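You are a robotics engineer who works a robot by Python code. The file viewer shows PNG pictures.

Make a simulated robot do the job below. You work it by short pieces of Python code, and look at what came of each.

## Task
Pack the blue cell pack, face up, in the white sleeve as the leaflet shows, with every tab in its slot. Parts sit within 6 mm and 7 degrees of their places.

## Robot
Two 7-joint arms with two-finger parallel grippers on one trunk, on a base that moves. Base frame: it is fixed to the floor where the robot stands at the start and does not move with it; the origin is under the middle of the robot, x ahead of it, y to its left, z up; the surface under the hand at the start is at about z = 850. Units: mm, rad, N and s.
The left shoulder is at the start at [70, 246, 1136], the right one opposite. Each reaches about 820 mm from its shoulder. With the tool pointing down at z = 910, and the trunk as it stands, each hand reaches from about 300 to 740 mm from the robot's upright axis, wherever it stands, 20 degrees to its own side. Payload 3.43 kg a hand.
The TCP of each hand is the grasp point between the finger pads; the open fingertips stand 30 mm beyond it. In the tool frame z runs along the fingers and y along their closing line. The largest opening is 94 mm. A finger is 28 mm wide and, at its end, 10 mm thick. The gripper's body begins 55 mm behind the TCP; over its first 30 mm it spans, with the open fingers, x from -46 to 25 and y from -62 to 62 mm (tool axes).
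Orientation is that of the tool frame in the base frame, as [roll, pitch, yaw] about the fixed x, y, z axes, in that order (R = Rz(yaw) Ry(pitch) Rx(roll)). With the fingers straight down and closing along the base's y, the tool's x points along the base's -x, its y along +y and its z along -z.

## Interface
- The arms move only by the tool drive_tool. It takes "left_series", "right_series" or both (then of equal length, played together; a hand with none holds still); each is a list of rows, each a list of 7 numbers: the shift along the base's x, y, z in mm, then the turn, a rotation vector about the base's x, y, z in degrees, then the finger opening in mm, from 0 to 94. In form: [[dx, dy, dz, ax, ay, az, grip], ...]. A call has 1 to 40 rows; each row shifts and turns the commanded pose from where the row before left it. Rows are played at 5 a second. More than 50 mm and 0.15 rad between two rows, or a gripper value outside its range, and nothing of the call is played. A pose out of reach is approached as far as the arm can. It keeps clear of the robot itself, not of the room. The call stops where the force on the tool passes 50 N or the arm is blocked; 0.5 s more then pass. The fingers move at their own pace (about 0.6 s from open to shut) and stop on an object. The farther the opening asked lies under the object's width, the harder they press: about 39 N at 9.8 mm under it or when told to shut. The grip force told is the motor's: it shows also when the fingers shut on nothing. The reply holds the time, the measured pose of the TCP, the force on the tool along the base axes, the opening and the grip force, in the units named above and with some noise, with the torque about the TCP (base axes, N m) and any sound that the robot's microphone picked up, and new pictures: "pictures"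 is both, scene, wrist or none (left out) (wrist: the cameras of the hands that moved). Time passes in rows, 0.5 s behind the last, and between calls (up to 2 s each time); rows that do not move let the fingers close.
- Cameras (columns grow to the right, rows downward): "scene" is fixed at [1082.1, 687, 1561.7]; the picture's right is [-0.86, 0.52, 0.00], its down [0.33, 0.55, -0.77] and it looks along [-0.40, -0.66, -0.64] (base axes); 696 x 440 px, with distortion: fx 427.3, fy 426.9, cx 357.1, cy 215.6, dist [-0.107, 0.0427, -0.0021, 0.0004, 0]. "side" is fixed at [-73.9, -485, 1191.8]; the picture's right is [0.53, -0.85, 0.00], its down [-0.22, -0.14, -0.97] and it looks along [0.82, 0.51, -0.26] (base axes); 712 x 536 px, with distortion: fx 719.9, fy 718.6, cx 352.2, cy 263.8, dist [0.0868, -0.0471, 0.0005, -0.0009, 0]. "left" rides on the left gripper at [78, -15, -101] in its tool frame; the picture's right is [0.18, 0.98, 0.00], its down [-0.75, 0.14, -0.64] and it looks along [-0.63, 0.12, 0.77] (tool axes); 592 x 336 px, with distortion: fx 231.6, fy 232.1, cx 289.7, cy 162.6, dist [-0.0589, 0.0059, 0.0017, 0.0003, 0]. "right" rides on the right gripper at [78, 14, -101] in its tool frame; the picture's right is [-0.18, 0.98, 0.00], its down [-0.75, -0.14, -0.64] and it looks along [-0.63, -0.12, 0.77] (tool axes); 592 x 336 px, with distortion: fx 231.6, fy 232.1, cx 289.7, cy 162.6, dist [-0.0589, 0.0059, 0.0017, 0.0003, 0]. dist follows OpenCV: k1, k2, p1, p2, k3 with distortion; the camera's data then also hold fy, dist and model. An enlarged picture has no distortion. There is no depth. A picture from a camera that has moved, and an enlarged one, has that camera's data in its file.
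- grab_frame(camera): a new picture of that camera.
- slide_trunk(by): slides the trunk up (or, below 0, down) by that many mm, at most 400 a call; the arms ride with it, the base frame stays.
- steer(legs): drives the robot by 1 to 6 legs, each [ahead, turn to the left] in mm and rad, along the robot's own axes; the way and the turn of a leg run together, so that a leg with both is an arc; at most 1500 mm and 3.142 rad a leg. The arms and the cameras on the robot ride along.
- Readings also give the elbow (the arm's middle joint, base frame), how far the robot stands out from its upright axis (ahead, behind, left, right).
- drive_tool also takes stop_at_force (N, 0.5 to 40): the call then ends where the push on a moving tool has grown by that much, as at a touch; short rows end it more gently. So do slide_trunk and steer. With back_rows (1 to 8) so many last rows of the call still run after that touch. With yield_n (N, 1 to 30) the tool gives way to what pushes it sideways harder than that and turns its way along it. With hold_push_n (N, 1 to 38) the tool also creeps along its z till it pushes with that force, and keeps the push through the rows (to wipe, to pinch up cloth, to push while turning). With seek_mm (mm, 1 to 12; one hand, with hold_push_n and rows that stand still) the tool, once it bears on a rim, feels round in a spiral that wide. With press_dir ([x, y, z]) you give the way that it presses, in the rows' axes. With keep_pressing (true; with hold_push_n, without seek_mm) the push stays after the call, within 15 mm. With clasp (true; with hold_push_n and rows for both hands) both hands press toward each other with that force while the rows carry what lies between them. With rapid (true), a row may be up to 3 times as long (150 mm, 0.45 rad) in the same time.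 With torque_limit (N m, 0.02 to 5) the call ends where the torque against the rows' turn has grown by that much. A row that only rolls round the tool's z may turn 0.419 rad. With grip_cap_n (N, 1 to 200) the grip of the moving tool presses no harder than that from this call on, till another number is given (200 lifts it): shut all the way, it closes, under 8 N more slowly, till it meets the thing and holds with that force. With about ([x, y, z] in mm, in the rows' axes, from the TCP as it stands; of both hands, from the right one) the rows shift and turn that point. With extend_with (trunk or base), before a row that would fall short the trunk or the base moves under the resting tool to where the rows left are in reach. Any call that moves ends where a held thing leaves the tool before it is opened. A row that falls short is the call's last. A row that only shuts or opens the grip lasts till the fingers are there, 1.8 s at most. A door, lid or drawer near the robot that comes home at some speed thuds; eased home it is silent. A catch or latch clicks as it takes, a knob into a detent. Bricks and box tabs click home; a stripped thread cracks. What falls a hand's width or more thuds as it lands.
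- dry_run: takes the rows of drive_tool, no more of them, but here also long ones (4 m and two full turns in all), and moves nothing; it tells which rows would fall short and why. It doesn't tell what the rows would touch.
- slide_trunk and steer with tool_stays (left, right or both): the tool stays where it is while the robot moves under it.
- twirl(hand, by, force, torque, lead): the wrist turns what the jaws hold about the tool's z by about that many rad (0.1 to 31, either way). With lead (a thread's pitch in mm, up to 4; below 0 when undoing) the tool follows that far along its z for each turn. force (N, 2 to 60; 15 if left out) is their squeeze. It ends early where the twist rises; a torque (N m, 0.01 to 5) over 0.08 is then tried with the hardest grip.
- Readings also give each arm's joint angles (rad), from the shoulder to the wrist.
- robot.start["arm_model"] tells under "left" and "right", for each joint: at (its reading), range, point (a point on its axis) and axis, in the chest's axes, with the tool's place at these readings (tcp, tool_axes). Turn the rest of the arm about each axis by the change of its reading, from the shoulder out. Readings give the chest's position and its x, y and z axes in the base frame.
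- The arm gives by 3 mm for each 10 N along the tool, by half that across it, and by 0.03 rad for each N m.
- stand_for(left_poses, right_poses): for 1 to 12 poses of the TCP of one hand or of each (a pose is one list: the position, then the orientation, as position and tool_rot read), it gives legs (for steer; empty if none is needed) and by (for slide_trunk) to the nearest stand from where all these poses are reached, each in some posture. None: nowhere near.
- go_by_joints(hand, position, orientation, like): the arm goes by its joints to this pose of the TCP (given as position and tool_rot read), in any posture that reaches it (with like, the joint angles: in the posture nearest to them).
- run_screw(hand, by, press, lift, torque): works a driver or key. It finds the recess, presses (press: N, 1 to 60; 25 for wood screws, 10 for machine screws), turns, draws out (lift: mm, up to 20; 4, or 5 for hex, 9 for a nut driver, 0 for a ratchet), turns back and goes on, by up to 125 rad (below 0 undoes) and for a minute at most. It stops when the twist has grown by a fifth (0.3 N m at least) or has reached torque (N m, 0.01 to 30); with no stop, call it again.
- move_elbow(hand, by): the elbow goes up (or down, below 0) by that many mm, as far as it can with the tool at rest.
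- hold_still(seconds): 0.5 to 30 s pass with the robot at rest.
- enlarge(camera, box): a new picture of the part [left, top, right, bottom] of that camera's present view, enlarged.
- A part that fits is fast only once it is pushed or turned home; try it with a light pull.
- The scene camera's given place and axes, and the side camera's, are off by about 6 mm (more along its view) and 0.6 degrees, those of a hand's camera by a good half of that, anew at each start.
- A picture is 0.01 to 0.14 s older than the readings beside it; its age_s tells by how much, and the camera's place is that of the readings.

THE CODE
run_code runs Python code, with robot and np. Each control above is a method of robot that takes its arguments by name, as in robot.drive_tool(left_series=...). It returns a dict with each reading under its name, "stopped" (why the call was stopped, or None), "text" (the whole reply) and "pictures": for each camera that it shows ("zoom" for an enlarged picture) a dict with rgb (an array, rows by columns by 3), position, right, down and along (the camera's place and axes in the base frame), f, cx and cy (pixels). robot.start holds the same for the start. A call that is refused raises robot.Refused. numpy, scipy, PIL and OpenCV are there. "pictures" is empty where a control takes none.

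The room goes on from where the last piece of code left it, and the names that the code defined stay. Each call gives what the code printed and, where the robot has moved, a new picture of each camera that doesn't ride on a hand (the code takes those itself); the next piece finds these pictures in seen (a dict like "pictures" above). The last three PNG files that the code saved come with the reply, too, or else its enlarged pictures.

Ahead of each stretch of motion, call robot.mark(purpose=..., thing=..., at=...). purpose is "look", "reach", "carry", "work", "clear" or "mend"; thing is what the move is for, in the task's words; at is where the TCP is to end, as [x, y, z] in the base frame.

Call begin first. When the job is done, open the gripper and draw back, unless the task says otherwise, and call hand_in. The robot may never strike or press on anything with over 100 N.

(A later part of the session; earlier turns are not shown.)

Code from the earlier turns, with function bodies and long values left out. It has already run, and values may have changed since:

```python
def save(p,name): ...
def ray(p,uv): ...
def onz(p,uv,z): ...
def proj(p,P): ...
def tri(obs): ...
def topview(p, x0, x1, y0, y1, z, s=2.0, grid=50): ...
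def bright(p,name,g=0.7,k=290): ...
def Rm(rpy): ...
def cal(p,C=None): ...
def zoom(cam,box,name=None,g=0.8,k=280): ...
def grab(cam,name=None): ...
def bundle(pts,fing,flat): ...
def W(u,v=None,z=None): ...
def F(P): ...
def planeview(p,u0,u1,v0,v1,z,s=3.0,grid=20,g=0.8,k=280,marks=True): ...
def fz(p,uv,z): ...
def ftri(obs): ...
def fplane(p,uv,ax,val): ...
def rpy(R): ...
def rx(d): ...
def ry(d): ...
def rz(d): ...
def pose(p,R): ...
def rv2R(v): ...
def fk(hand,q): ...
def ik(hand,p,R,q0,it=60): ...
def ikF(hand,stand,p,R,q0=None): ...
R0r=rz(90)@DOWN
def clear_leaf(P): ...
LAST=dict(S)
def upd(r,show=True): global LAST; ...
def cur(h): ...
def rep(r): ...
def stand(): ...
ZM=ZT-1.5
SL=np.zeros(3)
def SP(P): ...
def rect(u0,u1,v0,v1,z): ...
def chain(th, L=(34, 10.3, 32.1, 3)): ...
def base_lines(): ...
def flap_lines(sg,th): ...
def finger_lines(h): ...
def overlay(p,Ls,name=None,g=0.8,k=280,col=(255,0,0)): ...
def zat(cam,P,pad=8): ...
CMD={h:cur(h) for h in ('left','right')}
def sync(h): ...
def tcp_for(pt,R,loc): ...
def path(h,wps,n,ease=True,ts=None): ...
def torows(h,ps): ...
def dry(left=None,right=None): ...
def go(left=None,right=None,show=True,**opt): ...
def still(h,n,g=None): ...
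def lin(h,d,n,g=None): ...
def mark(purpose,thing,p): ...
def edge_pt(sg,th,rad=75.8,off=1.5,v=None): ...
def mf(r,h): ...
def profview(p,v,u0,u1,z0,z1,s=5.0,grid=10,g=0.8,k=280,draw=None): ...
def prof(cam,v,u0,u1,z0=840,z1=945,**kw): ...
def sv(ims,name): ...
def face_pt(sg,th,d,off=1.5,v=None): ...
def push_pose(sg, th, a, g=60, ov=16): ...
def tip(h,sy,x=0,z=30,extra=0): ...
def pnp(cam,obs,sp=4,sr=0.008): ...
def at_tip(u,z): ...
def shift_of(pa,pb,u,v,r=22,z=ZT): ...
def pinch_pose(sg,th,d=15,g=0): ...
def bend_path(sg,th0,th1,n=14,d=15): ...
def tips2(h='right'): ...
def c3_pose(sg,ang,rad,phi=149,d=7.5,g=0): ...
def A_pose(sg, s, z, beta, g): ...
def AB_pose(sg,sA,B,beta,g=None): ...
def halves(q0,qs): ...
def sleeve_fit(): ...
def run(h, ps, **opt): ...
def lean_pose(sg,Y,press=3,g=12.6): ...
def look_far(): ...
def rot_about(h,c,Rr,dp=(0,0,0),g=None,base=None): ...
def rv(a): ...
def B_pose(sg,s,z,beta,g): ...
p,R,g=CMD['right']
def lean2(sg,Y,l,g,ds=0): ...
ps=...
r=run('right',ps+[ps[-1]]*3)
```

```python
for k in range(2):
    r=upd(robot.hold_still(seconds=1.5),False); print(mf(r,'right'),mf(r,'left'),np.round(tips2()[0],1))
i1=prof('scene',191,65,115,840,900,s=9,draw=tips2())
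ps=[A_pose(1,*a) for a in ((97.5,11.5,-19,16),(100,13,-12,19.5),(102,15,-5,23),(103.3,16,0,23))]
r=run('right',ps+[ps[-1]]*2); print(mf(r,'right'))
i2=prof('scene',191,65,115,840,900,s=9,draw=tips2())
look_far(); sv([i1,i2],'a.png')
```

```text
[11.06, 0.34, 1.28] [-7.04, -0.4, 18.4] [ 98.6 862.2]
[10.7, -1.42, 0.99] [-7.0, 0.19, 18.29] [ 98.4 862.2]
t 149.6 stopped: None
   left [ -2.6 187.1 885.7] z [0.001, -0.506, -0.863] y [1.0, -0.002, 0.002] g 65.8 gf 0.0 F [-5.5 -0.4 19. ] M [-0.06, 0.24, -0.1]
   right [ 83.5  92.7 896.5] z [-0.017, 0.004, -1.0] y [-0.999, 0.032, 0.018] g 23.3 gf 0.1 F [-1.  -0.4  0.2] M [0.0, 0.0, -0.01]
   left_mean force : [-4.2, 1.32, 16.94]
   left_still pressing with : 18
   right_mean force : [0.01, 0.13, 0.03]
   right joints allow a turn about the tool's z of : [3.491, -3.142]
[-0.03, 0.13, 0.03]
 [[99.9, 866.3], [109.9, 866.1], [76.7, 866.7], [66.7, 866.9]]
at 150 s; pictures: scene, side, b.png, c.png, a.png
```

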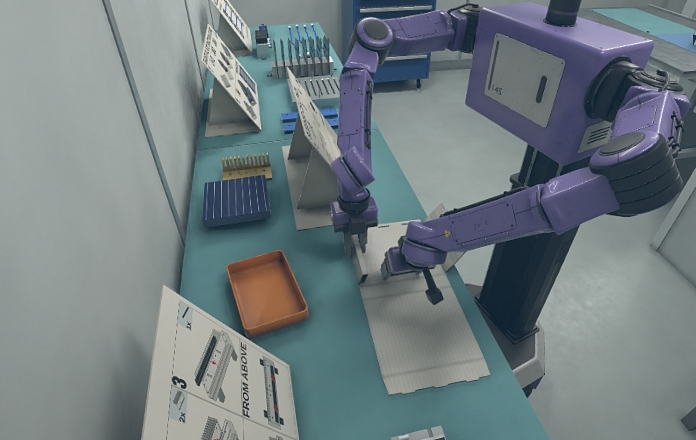

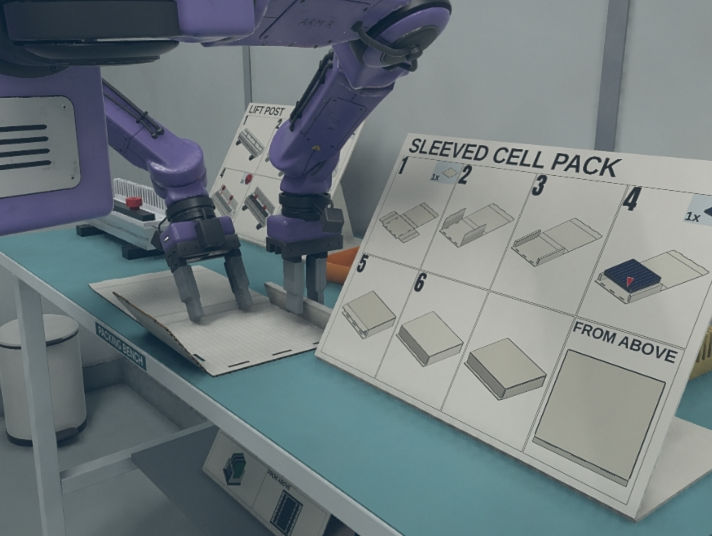

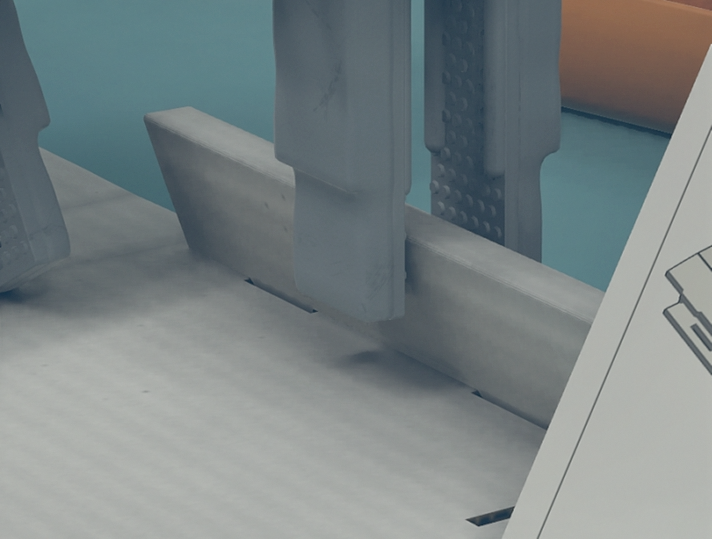

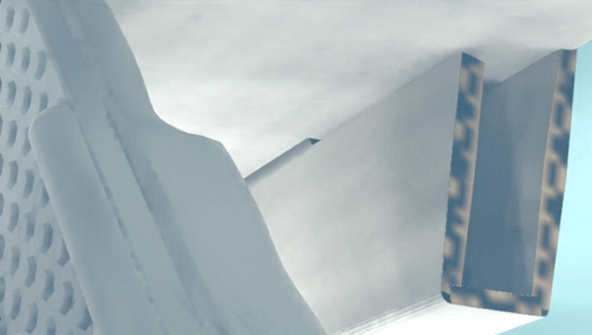

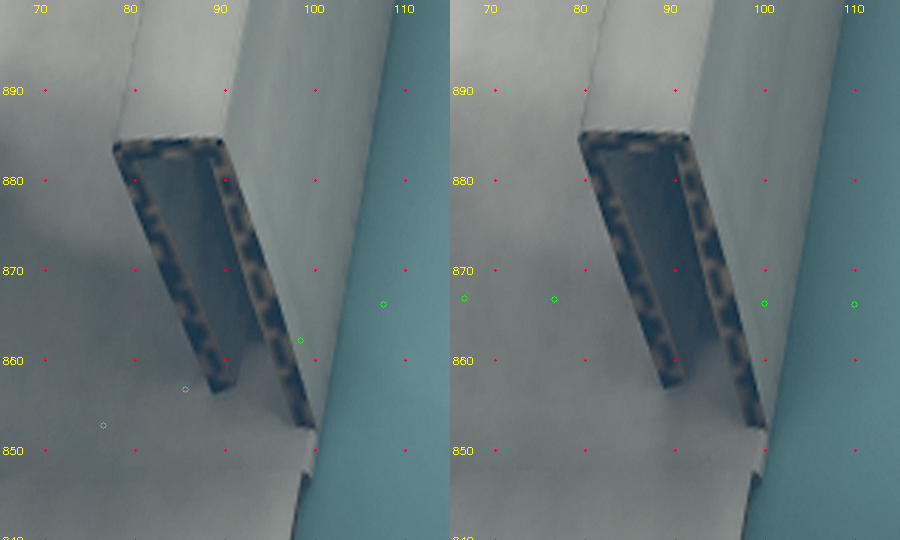

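```python
sync('right'); p,R,g=CMD['right']
q1=B_pose(1,84.5,37.5,-4,23)
ps=path('right',[(p+[0,0,21],q1[1],g),q1],5)
mark('work','white sleeve: set the far wall upright',ps[-1][0]+[9,0,-3])
r=go(right=ps,show=False); tB=tips2()[2]; print(tB)
p,R,g=CMD['right']; dz=885.5-tB[1]; du=84.5-tB[0]
ps=[(p+[du+a,0,dz-b],R,g) for a,b in ((0,2),(1,6),(2.5,10),(4,13),(5.5,13.5),(7,13.5),(8,13.5),(9,13.5),(9,13.5),(9,13.5))]
r=run('right',ps); print(mf(r,'right'))
look_far()
```

```text
[ 85.6 890. ]
t 153.2 stopped: None
   left [ -2.8 187.  885.7] z [0.004, -0.5, -0.866] y [1.0, 0.0, 0.004] g 65.7 gf 0.1 F [ 2.9  2.1 18.3] M [-0.04, 0.33, -0.09]
   right [ 93.8  92.8 916.1] z [0.055, -0.004, -0.998] y [-0.998, 0.038, -0.056] g 24.3 gf 3.0 F [-9.  -5.3 29.5] M [-0.11, 0.63, 0.01]
   left_mean force : [3.35, 0.52, 18.5]
   left_still pressing with : 18
   right_mean force : [-9.27, -1.88, 29.09]
   right joints allow a turn about the tool's z of : [3.316, -3.316]
[-8.18, -4.74, 29.09]
 [[112.9, 886.8], [122.9, 887.4], [88.7, 885.5], [78.7, 884.9]]
at 153 s; pictures: scene, side, a.png, b.png, c.png
```

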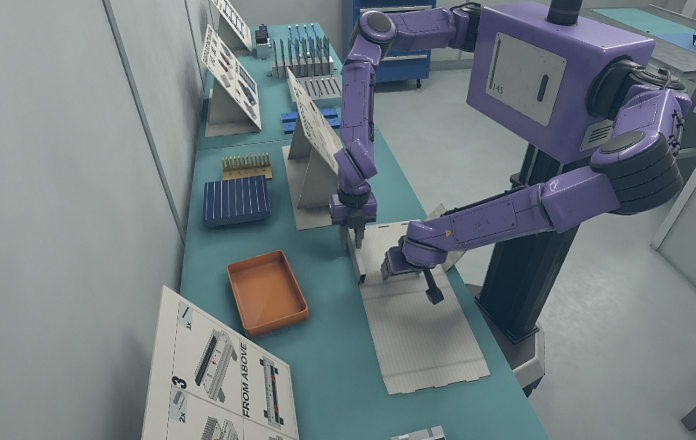

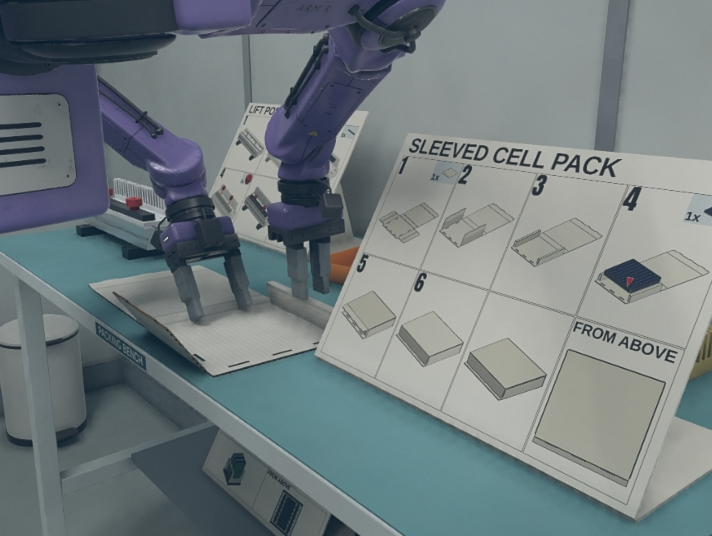

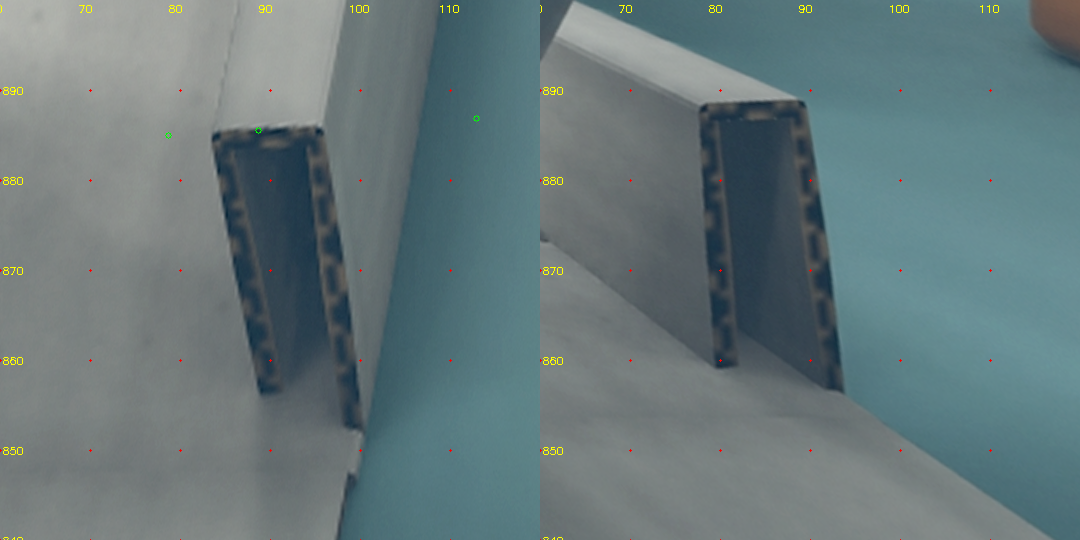

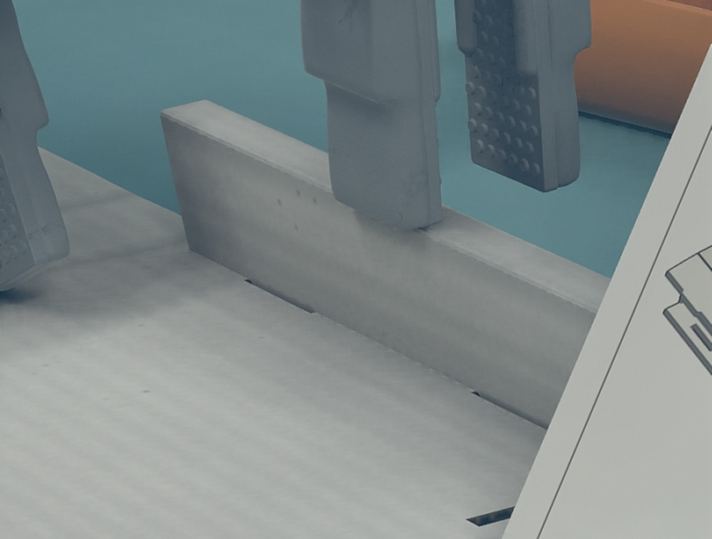

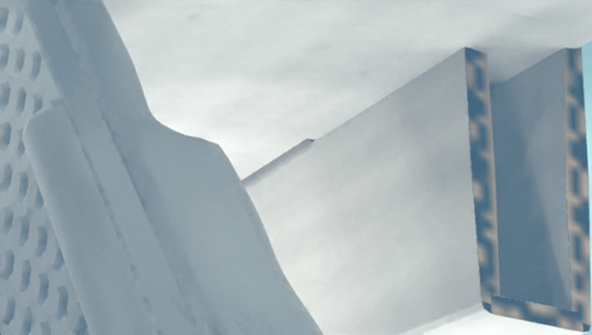

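```python
ps=lin('right',[3.0,0,0],4)
r=run('right',ps+[ps[-1]]*2); print(mf(r,'right'))
look_far()
```

```text
t 154.5 stopped: None
   left [ -2.7 187.  885.7] z [0.006, -0.5, -0.866] y [1.0, 0.004, 0.005] g 65.7 gf 0.1 F [ 2.3  1.6 18.6] M [0.0, 0.28, -0.08]
   right [ 98.1  93.7 917.4] z [0.06, -0.003, -0.998] y [-0.997, 0.038, -0.061] g 23.8 gf 1.4 F [-5.  -5.4 29.7] M [-0.11, 0.54, 0.07]
   left_mean force : [2.32, 0.33, 18.93]
   left_still pressing with : 18
   right_mean force : [-7.12, -3.33, 29.7]
   right joints allow a turn about the tool's z of : [3.316, -3.142]
[-5.68, -5.43, 29.7]
 [[117.1, 888.2], [127.1, 888.8], [93.4, 886.7], [83.4, 886.1]]
at 155 s; pictures: scene, side, a.png, b.png, c.png
```

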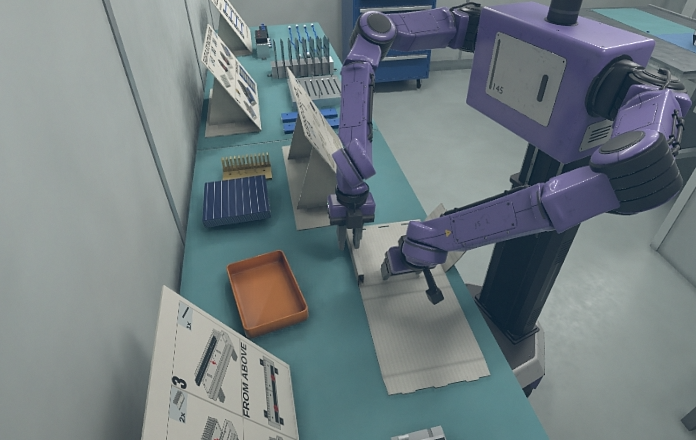

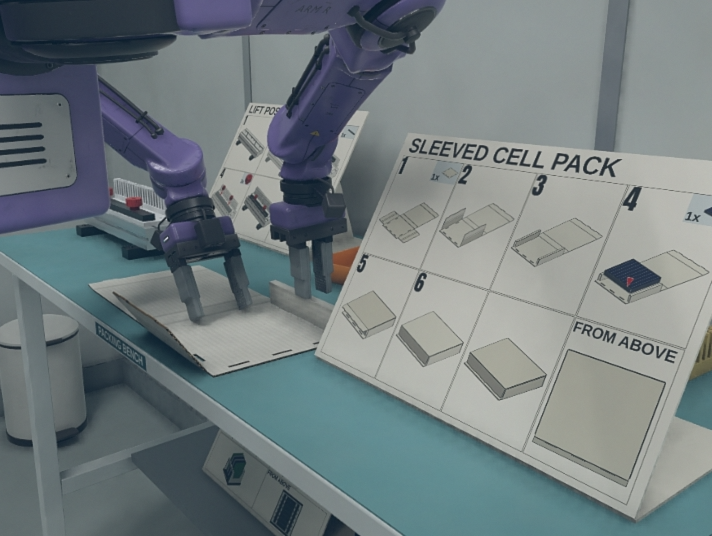

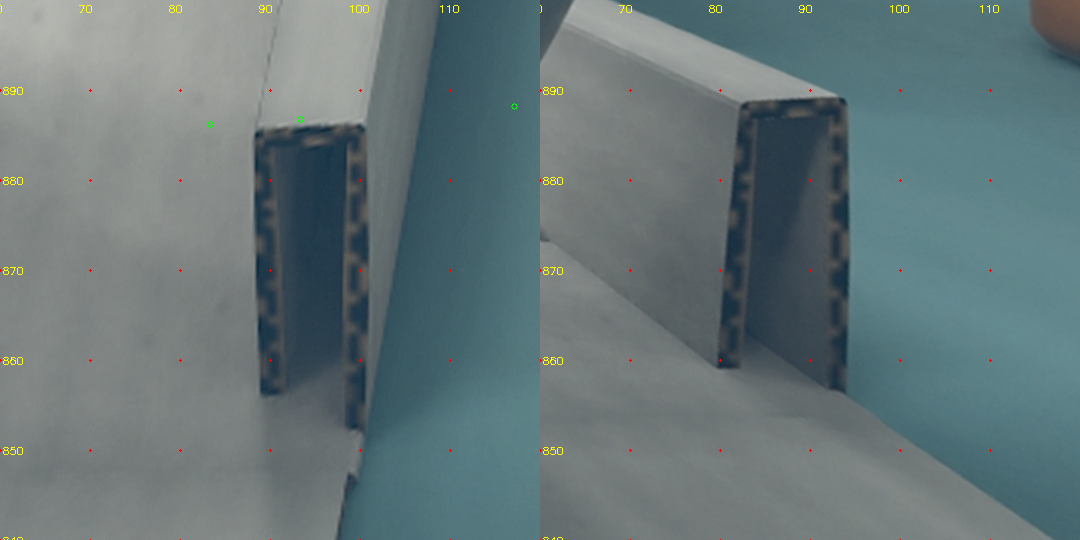

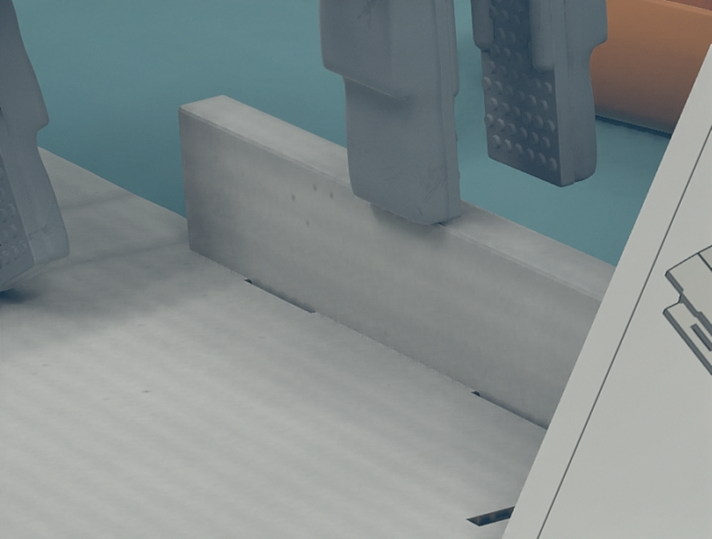

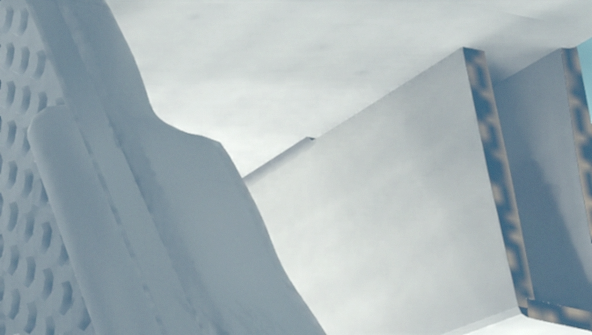

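```python
i1=prof('scene',191,70,120,840,900,s=9)
p,R,g=CMD['right']
mark('clear','white sleeve: far side wall',p+[-8,0,35])
r=run('right',[(p+[-1,0,4],R,g),(p+[-1.8,0,9],R,g),(p+[-2.3,0,15],R,g),(p+[-3,0,24],R,g),(p+[-8,0,35],R,g)])
i2=prof('scene',191,70,120,840,900,s=9)
SL[:]=sleeve_fit()
look_far(); sv([i1,i2],'a.png'); sv([prof('side',16,-160,-50),prof('left',191,-160,-50)],'c.png')
```

```text
t 156.6 stopped: None
   left [ -2.6 187.1 885.7] z [0.002, -0.505, -0.863] y [1.0, 0.002, 0.001] g 65.7 gf 0.0 F [-4.8  0.6 18.4] M [-0.09, 0.23, -0.03]
   right [ 93.3  91.9 937.2] z [0.071, -0.007, -0.997] y [-0.997, 0.038, -0.072] g 23.4 gf 0.0 F [ 0.2 -1.1  0.3] M [0.03, 0.0, -0.02]
   left_still pressing with : 18
   right joints allow a turn about the tool's z of : [3.316, -3.316]
    85 445 8.7 -4.7 0.92
    -85 445 8.7 2.0 0.93
    -52 14 -9.3 1.3 0.96
    -15 14 -9.3 -0.7 0.96
SL [-9.87, -1.22, -2.39]
 [[112.9, 908.1], [122.9, 908.8], [89.6, 906.4], [79.6, 905.7]]
at 157 s; pictures: scene, side, b.png, a.png, c.png
```

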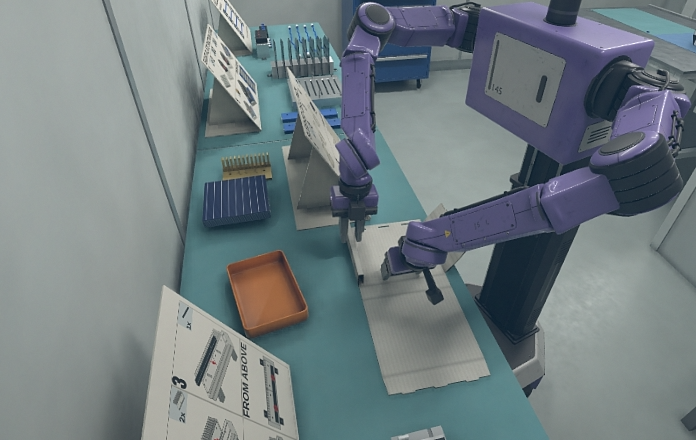

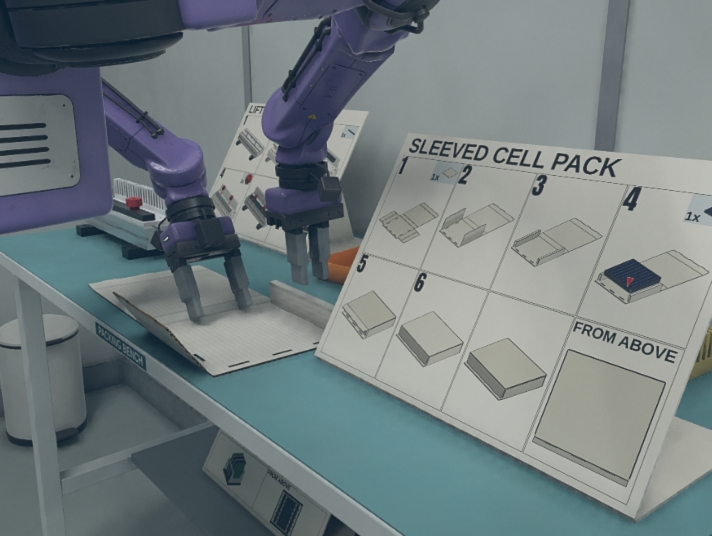

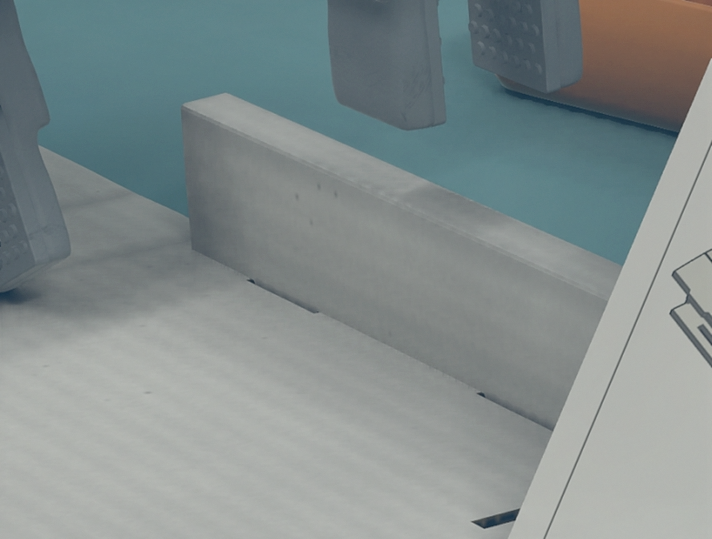

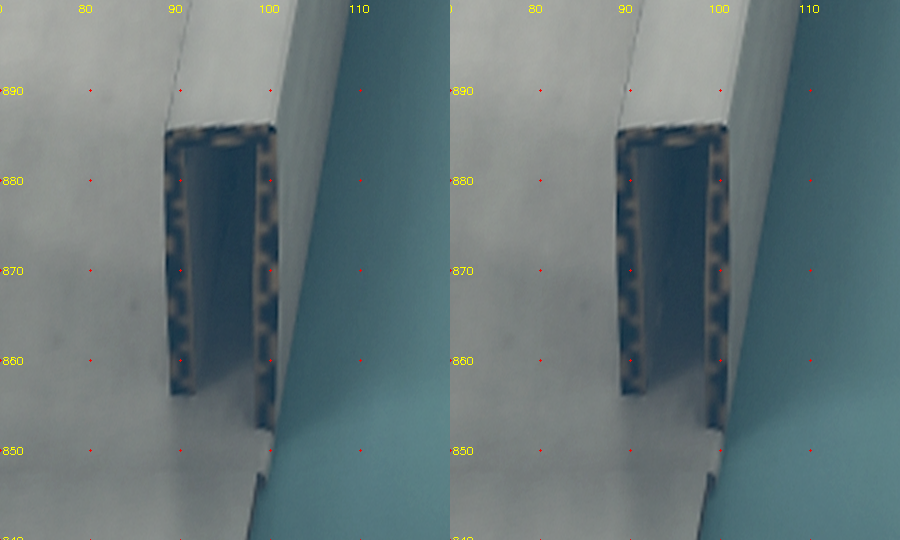

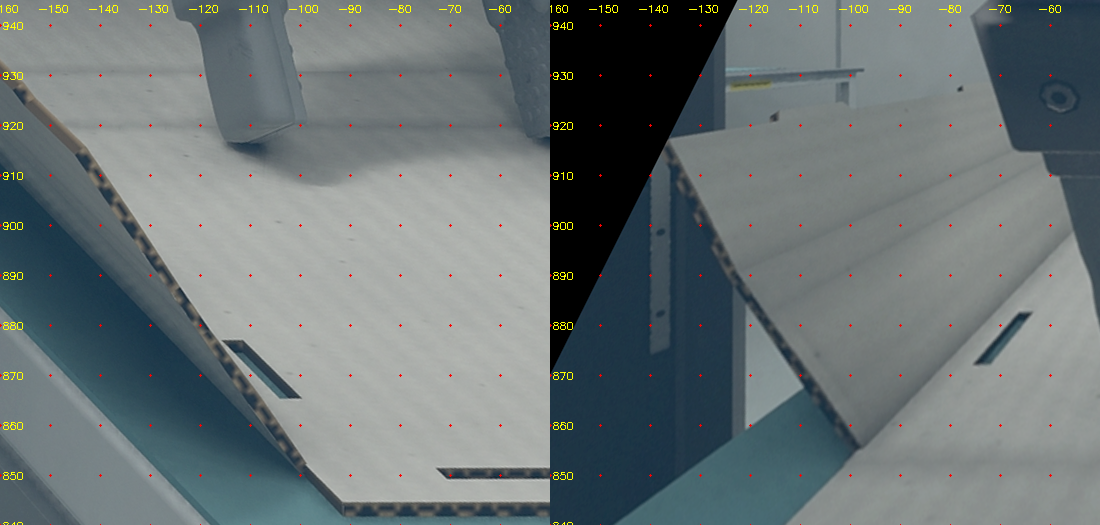

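```python
sync('right'); VW=96
def fl_pose(th,beta,g,ov=21,gap=0):
    R=rz(SL[2])@ry(-beta)@R0r
    return (tcp_for(face_pt(-1,th,32.1),R,[0,g/2-gap,30-ov]),R,g)
q0=fl_pose([55.5,0,0],12,34,21,5)
ps=path('right',[(np.array([-20,90,975.]),rz(SL[2])@R0r,30),(q0[0]+[6,0,48],rz(SL[2])@ry(-7)@R0r,34),(q0[0]+[-4,0,22],q0[1],34),q0],14)
ps+=[fl_pose([59,1,1],12,34),fl_pose([65,2,2],11,28),fl_pose([71,3,2],9,21),fl_pose([76,4,3],7,14),pinch_pose(-1,[76,4,3],11,14)]
PB=[c3_pose(-1,a,r_,f,d=11) for a,r_,f in ((77.5,41,89),(78,36,97),(77.5,32,105),(76,30,113),(73.5,30,121),(70,30.5,129),(65,31.5,137),(58,33,143),(50,34.5,147),(42,36,149),(34,38,149),(27,40,149),(22,41.5,149),(19.5,42,149))]
t=robot.dry_run(right_series=torows('right',ps+PB))['text']; print(t, np.abs(np.array(torows('right',ps+PB))).max(0))
def tipsN(): 
    p,R,g=cur('right'); Ri=rz(-SL[2])
    return [(Ri@(tip('right',s,extra=e)-[SL[0],SL[1],0]))[[0,2]] for s in (1,-1) for e in (0,10)]
if t.startswith('every'):
    mark('reach','white sleeve: near side wall',ps[-1][0])
    r=go(right=ps)
    sv([prof('side',16,-160,-50,draw=tipsN()),prof('left',191,-160,-50)],'a.png'); print(np.round(tipsN(),1).tolist())
    zoom('right',[235,85,365,215],'b.png',0.7,300)
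```

```text
every row is in reach [28.4 12.8 20.7  2.9  7.5  0.  34. ]
t 161.6 stopped: None
   left [ -2.4 187.1 885.7] z [0.002, -0.505, -0.863] y [1.0, 0.002, 0.001] g 65.6 gf 0.0 F [-4.1  0.3 19.1] M [-0.06, 0.22, 0.0]
   right [-121.   101.1  934.2] z [0.125, -0.003, -0.992] y [-0.991, 0.046, -0.125] g 13.9 gf 0.1 F [-0.4 -0.4  0.5] M [-0.03, -0.01, 0.01]
   left_still pressing with : 18
   right joints allow a turn about the tool's z of : [1.745, -4.014]
   err right [-0.9  1.6 -0.4] [ 0.2 -0.2 -0.3]
[[-118.4, 903.6], [-128.4, 902.3], [-104.6, 905.3], [-94.7, 906.6]]
at 162 s; pictures: scene, side, a.png, b.png
```

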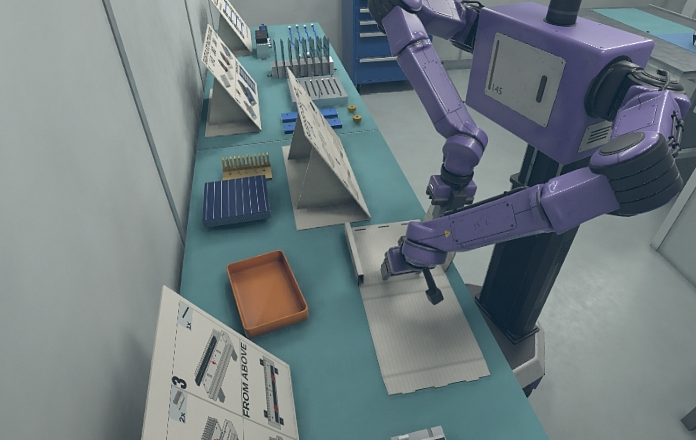

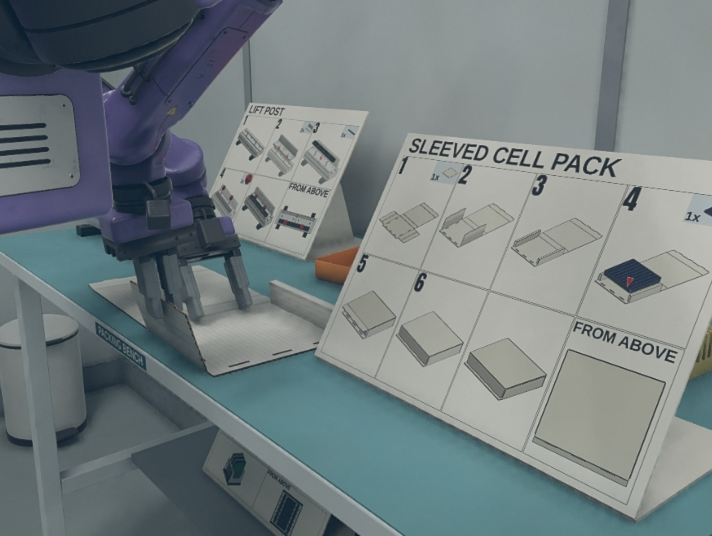

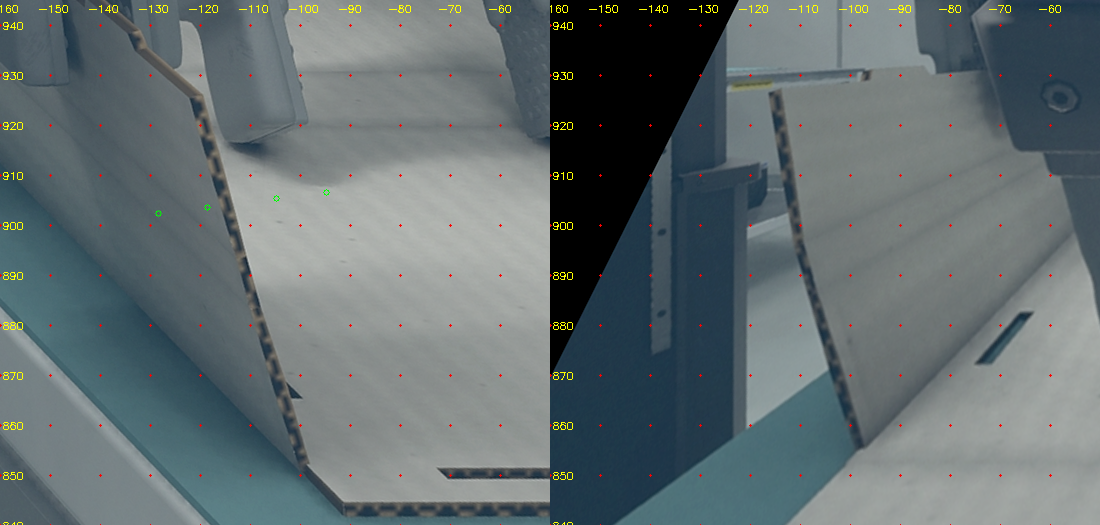

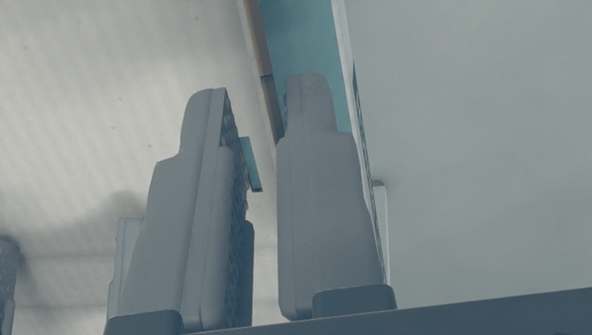

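```python
mark('work','white sleeve: roll the near side wall over',PB[-1][0])
r=go(right=still('right',1,0),grip_cap_n=32,show=False); print(LAST['right_gripper_width'],LAST['right_grasp_force'])
r=go(right=PB[:7])
def look_near(u0=-150,u1=-60,z1=925,s=6):
    sv([prof('side',16,u0,u1,840,z1,s=s,draw=tipsN()),prof('left',191,u0,u1,840,z1,s=s)],'a.png'); print(np.round(tipsN(),1).tolist())
look_near()
```

```text
2.0 38.9
t 164.5 stopped: None
   left [ -2.4 187.1 885.7] z [0.004, -0.502, -0.865] y [1.0, 0.004, 0.002] g 65.6 gf 0.0 F [-3.2 -0.2 17.8] M [-0.07, 0.25, -0.05]
   right [-91.   99.2 911.7] z [-0.741, 0.023, -0.671] y [-0.671, 0.026, 0.741] g 2.0 gf 39.3 F [-1.6  0.8 11. ] M [-0.31, 0.35, 0.35]
   left_still pressing with : 18
   right joints allow a turn about the tool's z of : [3.665, -4.014]
   err right [-2.6  1.1  4.4] [-0.2  0.8  0.4]
[[-108.2, 892.3], [-114.9, 899.7], [-106.9, 890.8], [-100.1, 883.4]]
at 165 s; pictures: scene, side, a.png
```

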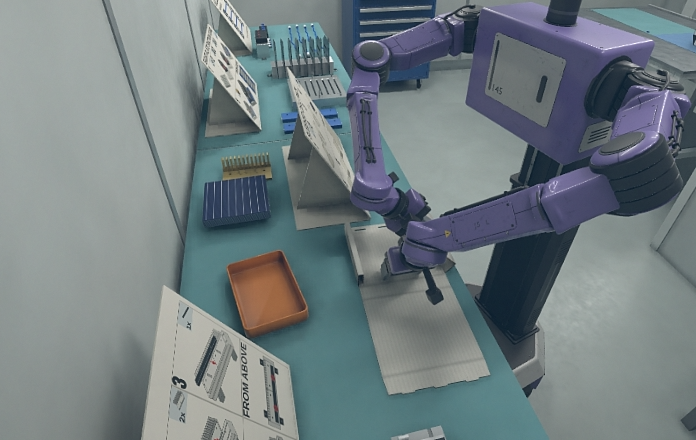

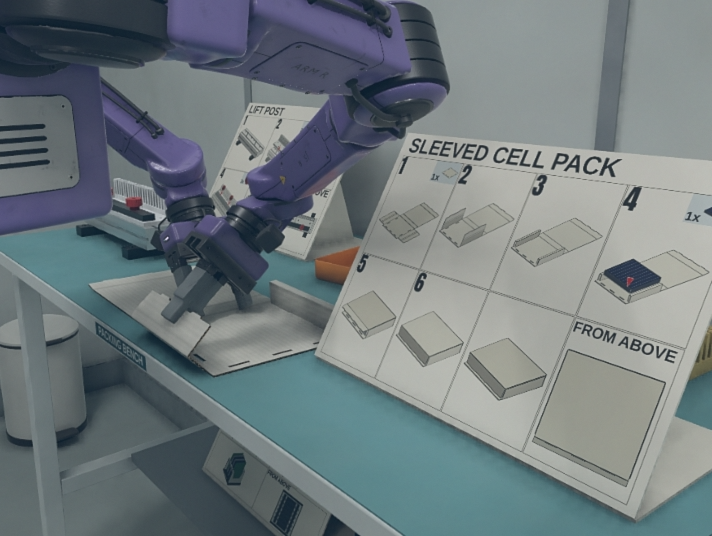

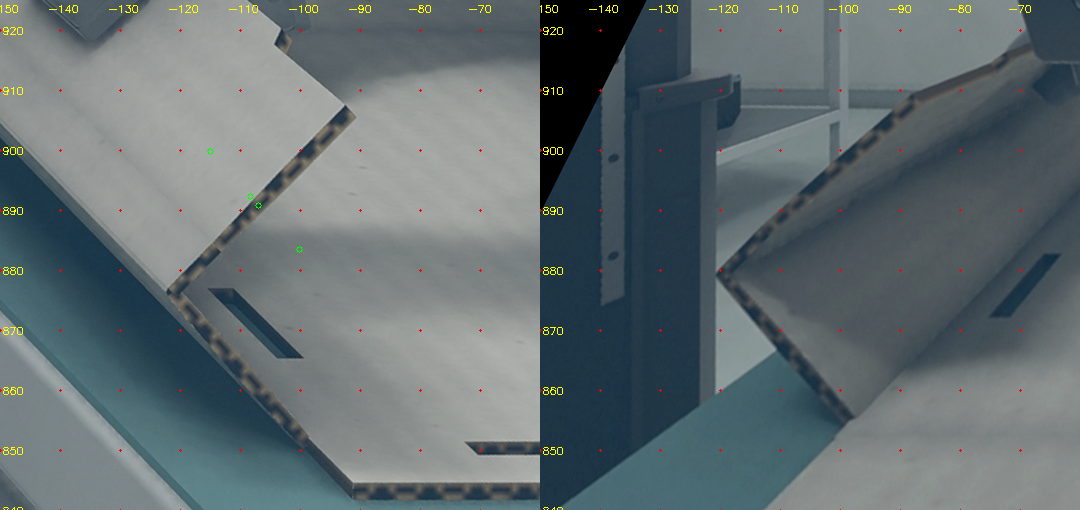

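```python
PB2=[c3_pose(-1,a,r_,f,d=11) for a,r_,f in ((61,31.5,142),(54,33,146),(46,35,149),(38,37,149),(31,39,149),(25,41,149),(21,42.5,149),(18.5,43.5,149))]
r=go(right=PB2+[PB2[-1]]*2); print(mf(r,'right'))
look_near(); zoom('side',[150,230,350,385],'c.png');
```

```text
t 166.6 stopped: None
   left [ -2.3 187.2 885.7] z [-0.0, -0.504, -0.864] y [1.0, -0.0, -0.001] g 65.6 gf 0.0 F [-4.6 -2.6 17.5] M [-0.11, 0.18, -0.07]
   right [-106.1  100.4  887.3] z [-0.853, 0.03, -0.521] y [-0.521, 0.024, 0.853] g 2.0 gf 38.8 F [8.7 2.1 3.1] M [-0.12, -0.22, 0.36]
   left_mean force : [-5.29, 0.25, 17.89]
   left_still pressing with : 18
   right_mean force : [9.57, -1.44, 3.46]
   right joints allow a turn about the tool's z of : [3.491, -3.84]
   err right [5.1 1.3 1.6] [-0.3 -0.4  0.2]
[9.53, 1.69, 3.46]
[[-126.5, 872.5], [-131.7, 881.1], [-125.5, 870.8], [-120.3, 862.3]]
at 167 s; pictures: scene, side, a.png, c.png
```

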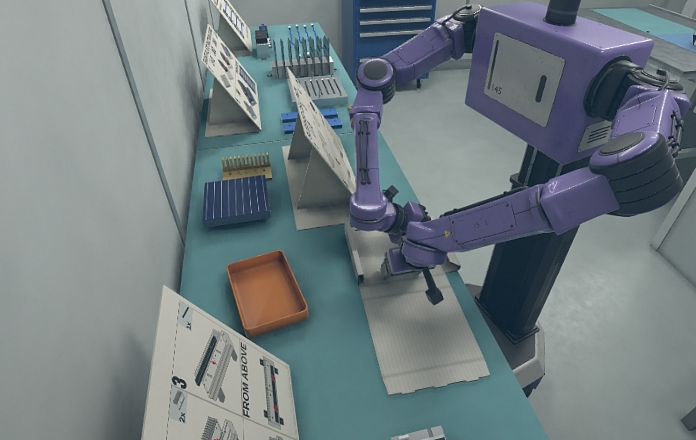

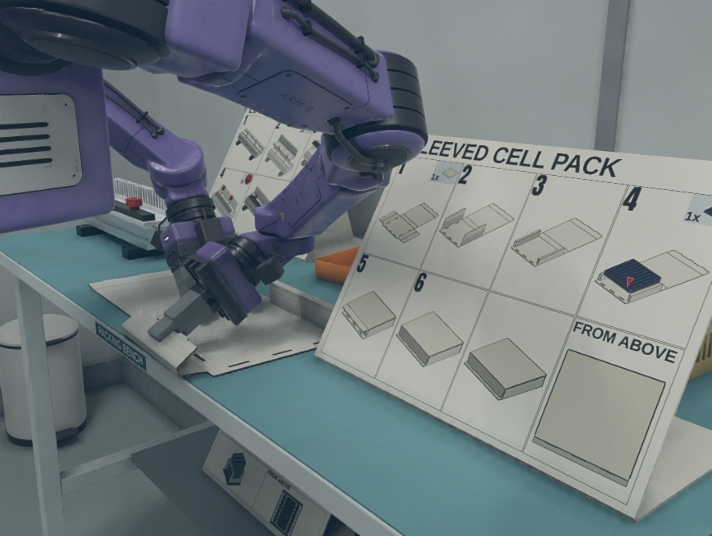

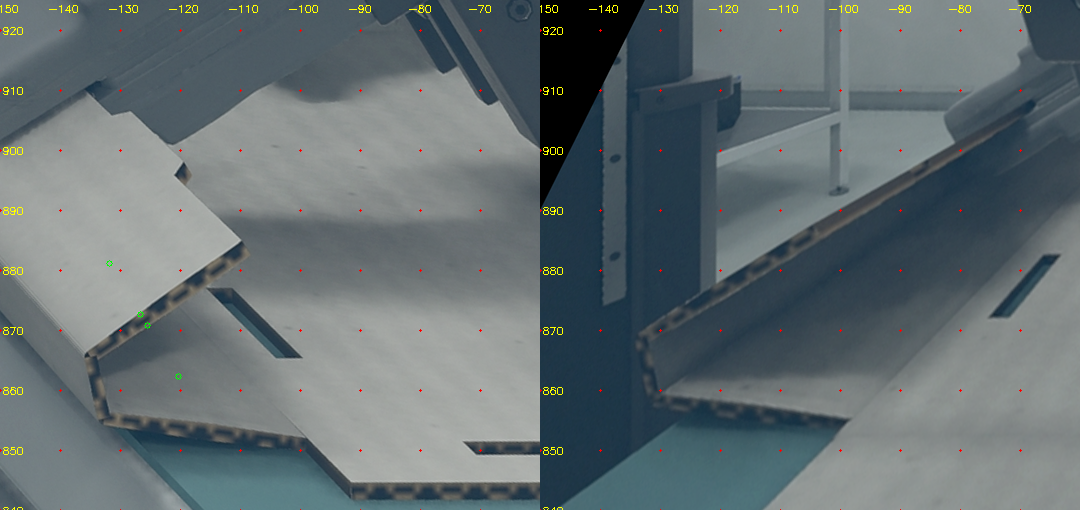

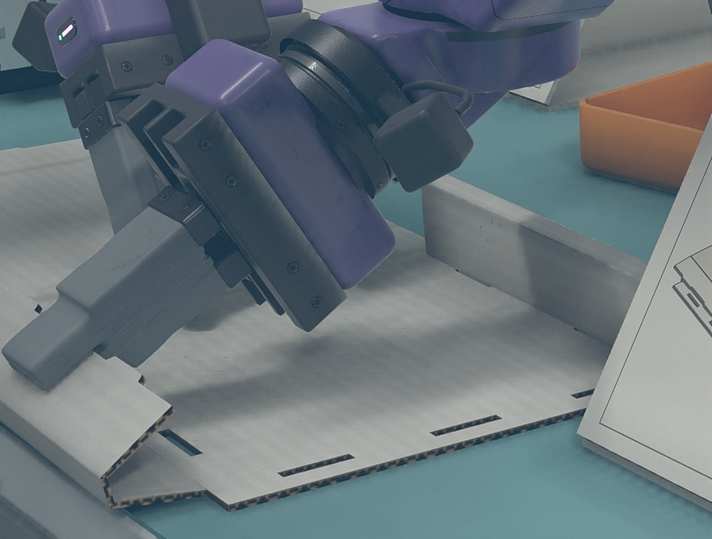

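```python
def armpts(h):
    t,R,P,A=fk(h,LAST[h+'_joint angles']); C=np.array(LAST['chest axes']); return F(P@C+np.array(LAST['chest position']))
print('elbow',F(LAST['right_elbow']),armpts('right')[3],'leaf',clear_leaf(armpts('right')))
ps=[pinch_pose(-1,th,d,g) for th,d,g in (([8,72,66],11,0),([10,70,63],11,12),([14,64,57],12,18),([18,58,50],15,22),([22,53,44],22,26),([24,50,40],32,28),([25,48,37],42,30),([25,46,35],48,32))]
mark('work','white sleeve: roll the near side wall over',ps[-1][0])
r=go(right=ps)
look_near(-160,-70); sleeve_fit();
```

```text
elbow [ -29.7 -181.4 1155.3] [ -32.5 -182.5 1153.3] leaf 77.39789192927242
Traceback (most recent call last):
  File "code85", line 6, in <module>
    r=go(right=ps)
  File "code22", line 30, in go
    r=robot.drive_tool(**{h+'_series':torows(h,ps) for h,ps in hs.items()},**opt)
Refused: row 4 steps farther than a row can; nothing moved
at 167 s; pictures: scene, side
```

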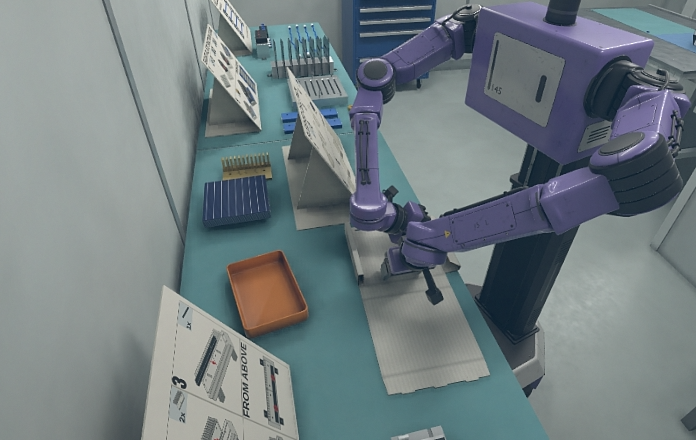

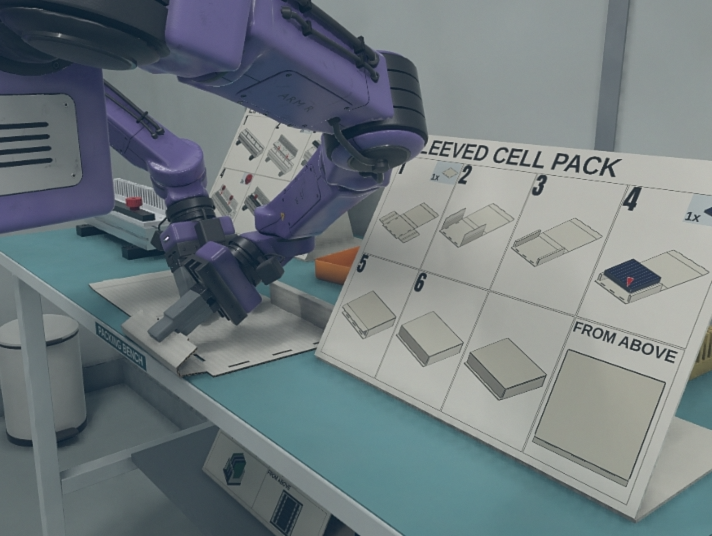

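```python
ps=[pinch_pose(-1,th,d,g) for th,d,g in (([8,72,66],11,0),([10,70,63],11,12),([14,65,57],12,18),([18,59,51],15,22),([22,54,44],22,26),([24,50,39],32,28),([25,47,35],42,30),([25,45,33],48,32))]
r=go(right=ps)
look_near(-160,-70); sleeve_fit();
```

```text
t 169.1 stopped: None
   left [ -2.3 187.2 885.7] z [0.002, -0.504, -0.864] y [1.0, 0.001, 0.001] g 65.6 gf 0.0 F [-2.6 -0.9 18.5] M [-0.06, 0.22, -0.09]
   right [-123.5  101.5  950.9] z [-0.222, 0.008, -0.975] y [-0.974, 0.045, 0.222] g 33.1 gf 0.1 F [1.4 0.7 0.6] M [-0.01, -0.03, -0.01]
   left_still pressing with : 18
   right joints allow a turn about the tool's z of : [2.618, -3.84]
   err right [-1.6  2.   0.1] [-0.1 -0.2 -0.3]
[[-140.6, 925.3], [-150.3, 927.5], [-108.3, 918.0], [-98.5, 915.8]]
    85 445 9.3 -4.7 0.92
    -85 445 9.3 2.3 0.92
    -52 14 -9.0 1.7 0.92
    -15 14 -9.3 -0.7 0.94
SL [-9.75, -1.07, -2.45]
at 169 s; pictures: scene, side, a.png
```

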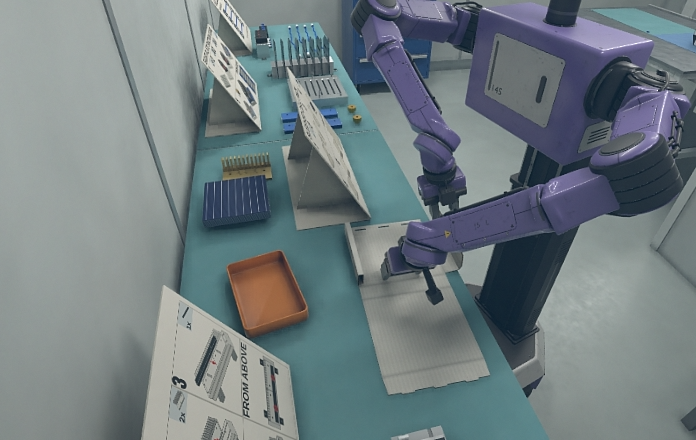

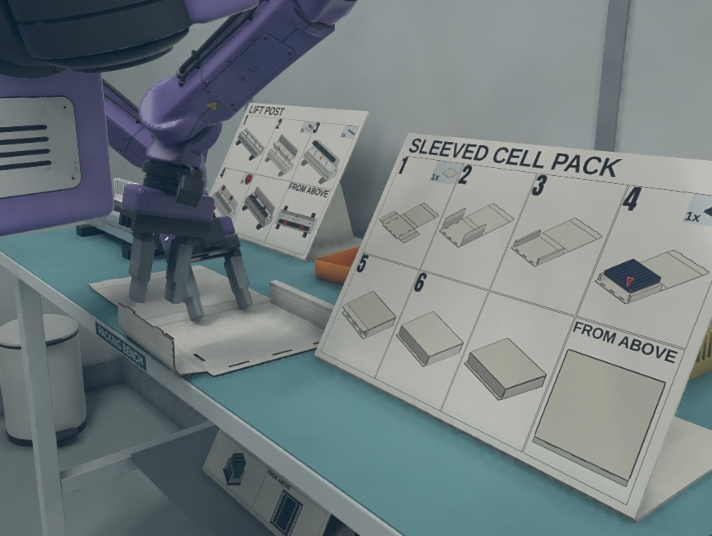

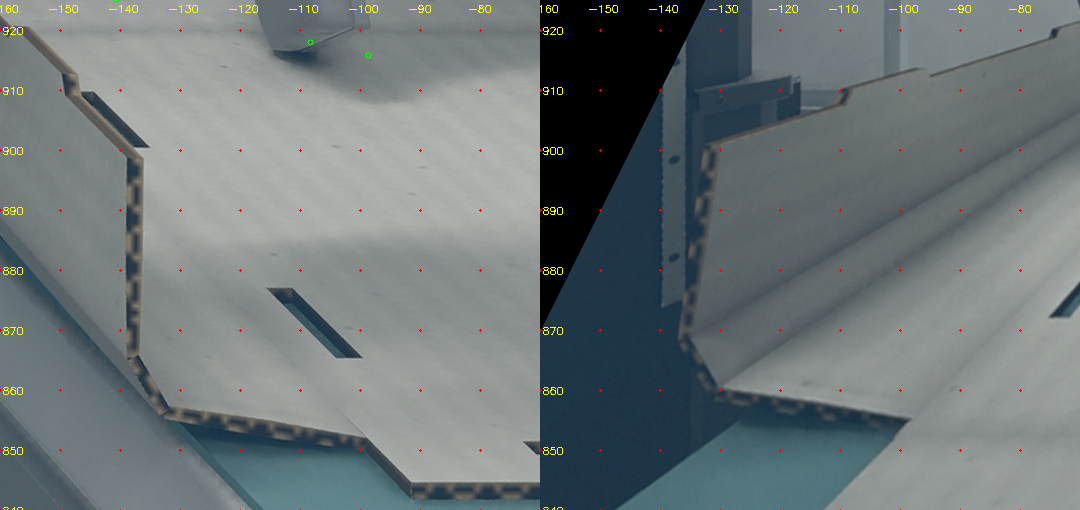

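```python
SL[:]=(-9.75,-1.07,-2.45); VW=98
def face_sz(th,d,off=1.5):
    C=chain(th); f=np.radians(sum(th)); q=C[2]+d*np.array([np.cos(f),np.sin(f)])+off*np.array([np.sin(f),-np.cos(f)]); return q[0],q[1]-ZM
ps=path('right',[A_pose(-1,143,58,-6,33),A_pose(-1,141.5,40.5,0,33)],4)
ps+=[A_pose(-1,*face_sz(th,d),0,33) for th,d in (((9,53,35),26),((6,58,45),26),((3,62,60),26),((1,63,78),25.5),((0,63,95),25),((0,63,107),25),((0,63,109),25))]
n1=len(ps)
ps+=[A_pose(-1,*a) for a in ((118,19,0,33),(127,25,4,39),(138,26,9,46),(146,18,15,54),(144,7,21,62),(139,0,25,62),(136,-1.5,25,62))]
t=robot.dry_run(right_series=torows('right',ps))['text']; print(t, np.abs(np.array(torows('right',ps))).max(0))
if t.startswith('every'):
    mark('work','white sleeve: roll the near side wall over',ps[n1-1][0])
    r=go(right=ps[:n1])
    look_near(-160,-70)
```

```text
every row is in reach [ 9.6  3.7  9.9  2.2  5.6  0.  62. ]
t 171.6 stopped: None
   left [ -2.3 187.2 885.7] z [0.002, -0.504, -0.864] y [1.0, 0.001, 0.001] g 65.6 gf 0.0 F [-2.4 -1.1 17.4] M [-0.09, 0.23, -0.06]
   right [-102.1  102.3  897.8] z [-0.002, 0.0, -1.0] y [-0.999, 0.048, 0.002] g 33.0 gf 0.1 F [0.4 1.2 6.6] M [-0.01, 0.08, -0.01]
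   left_still pressing with : 18
   right joints allow a turn about the tool's z of : [1.92, -3.84]
   err right [0.3 1.3 2.9] [ 0.   0.1 -0.3]
[[-113.2, 867.8], [-123.2, 867.8], [-80.2, 867.8], [-70.2, 867.8]]
at 172 s; pictures: scene, side, a.png
```

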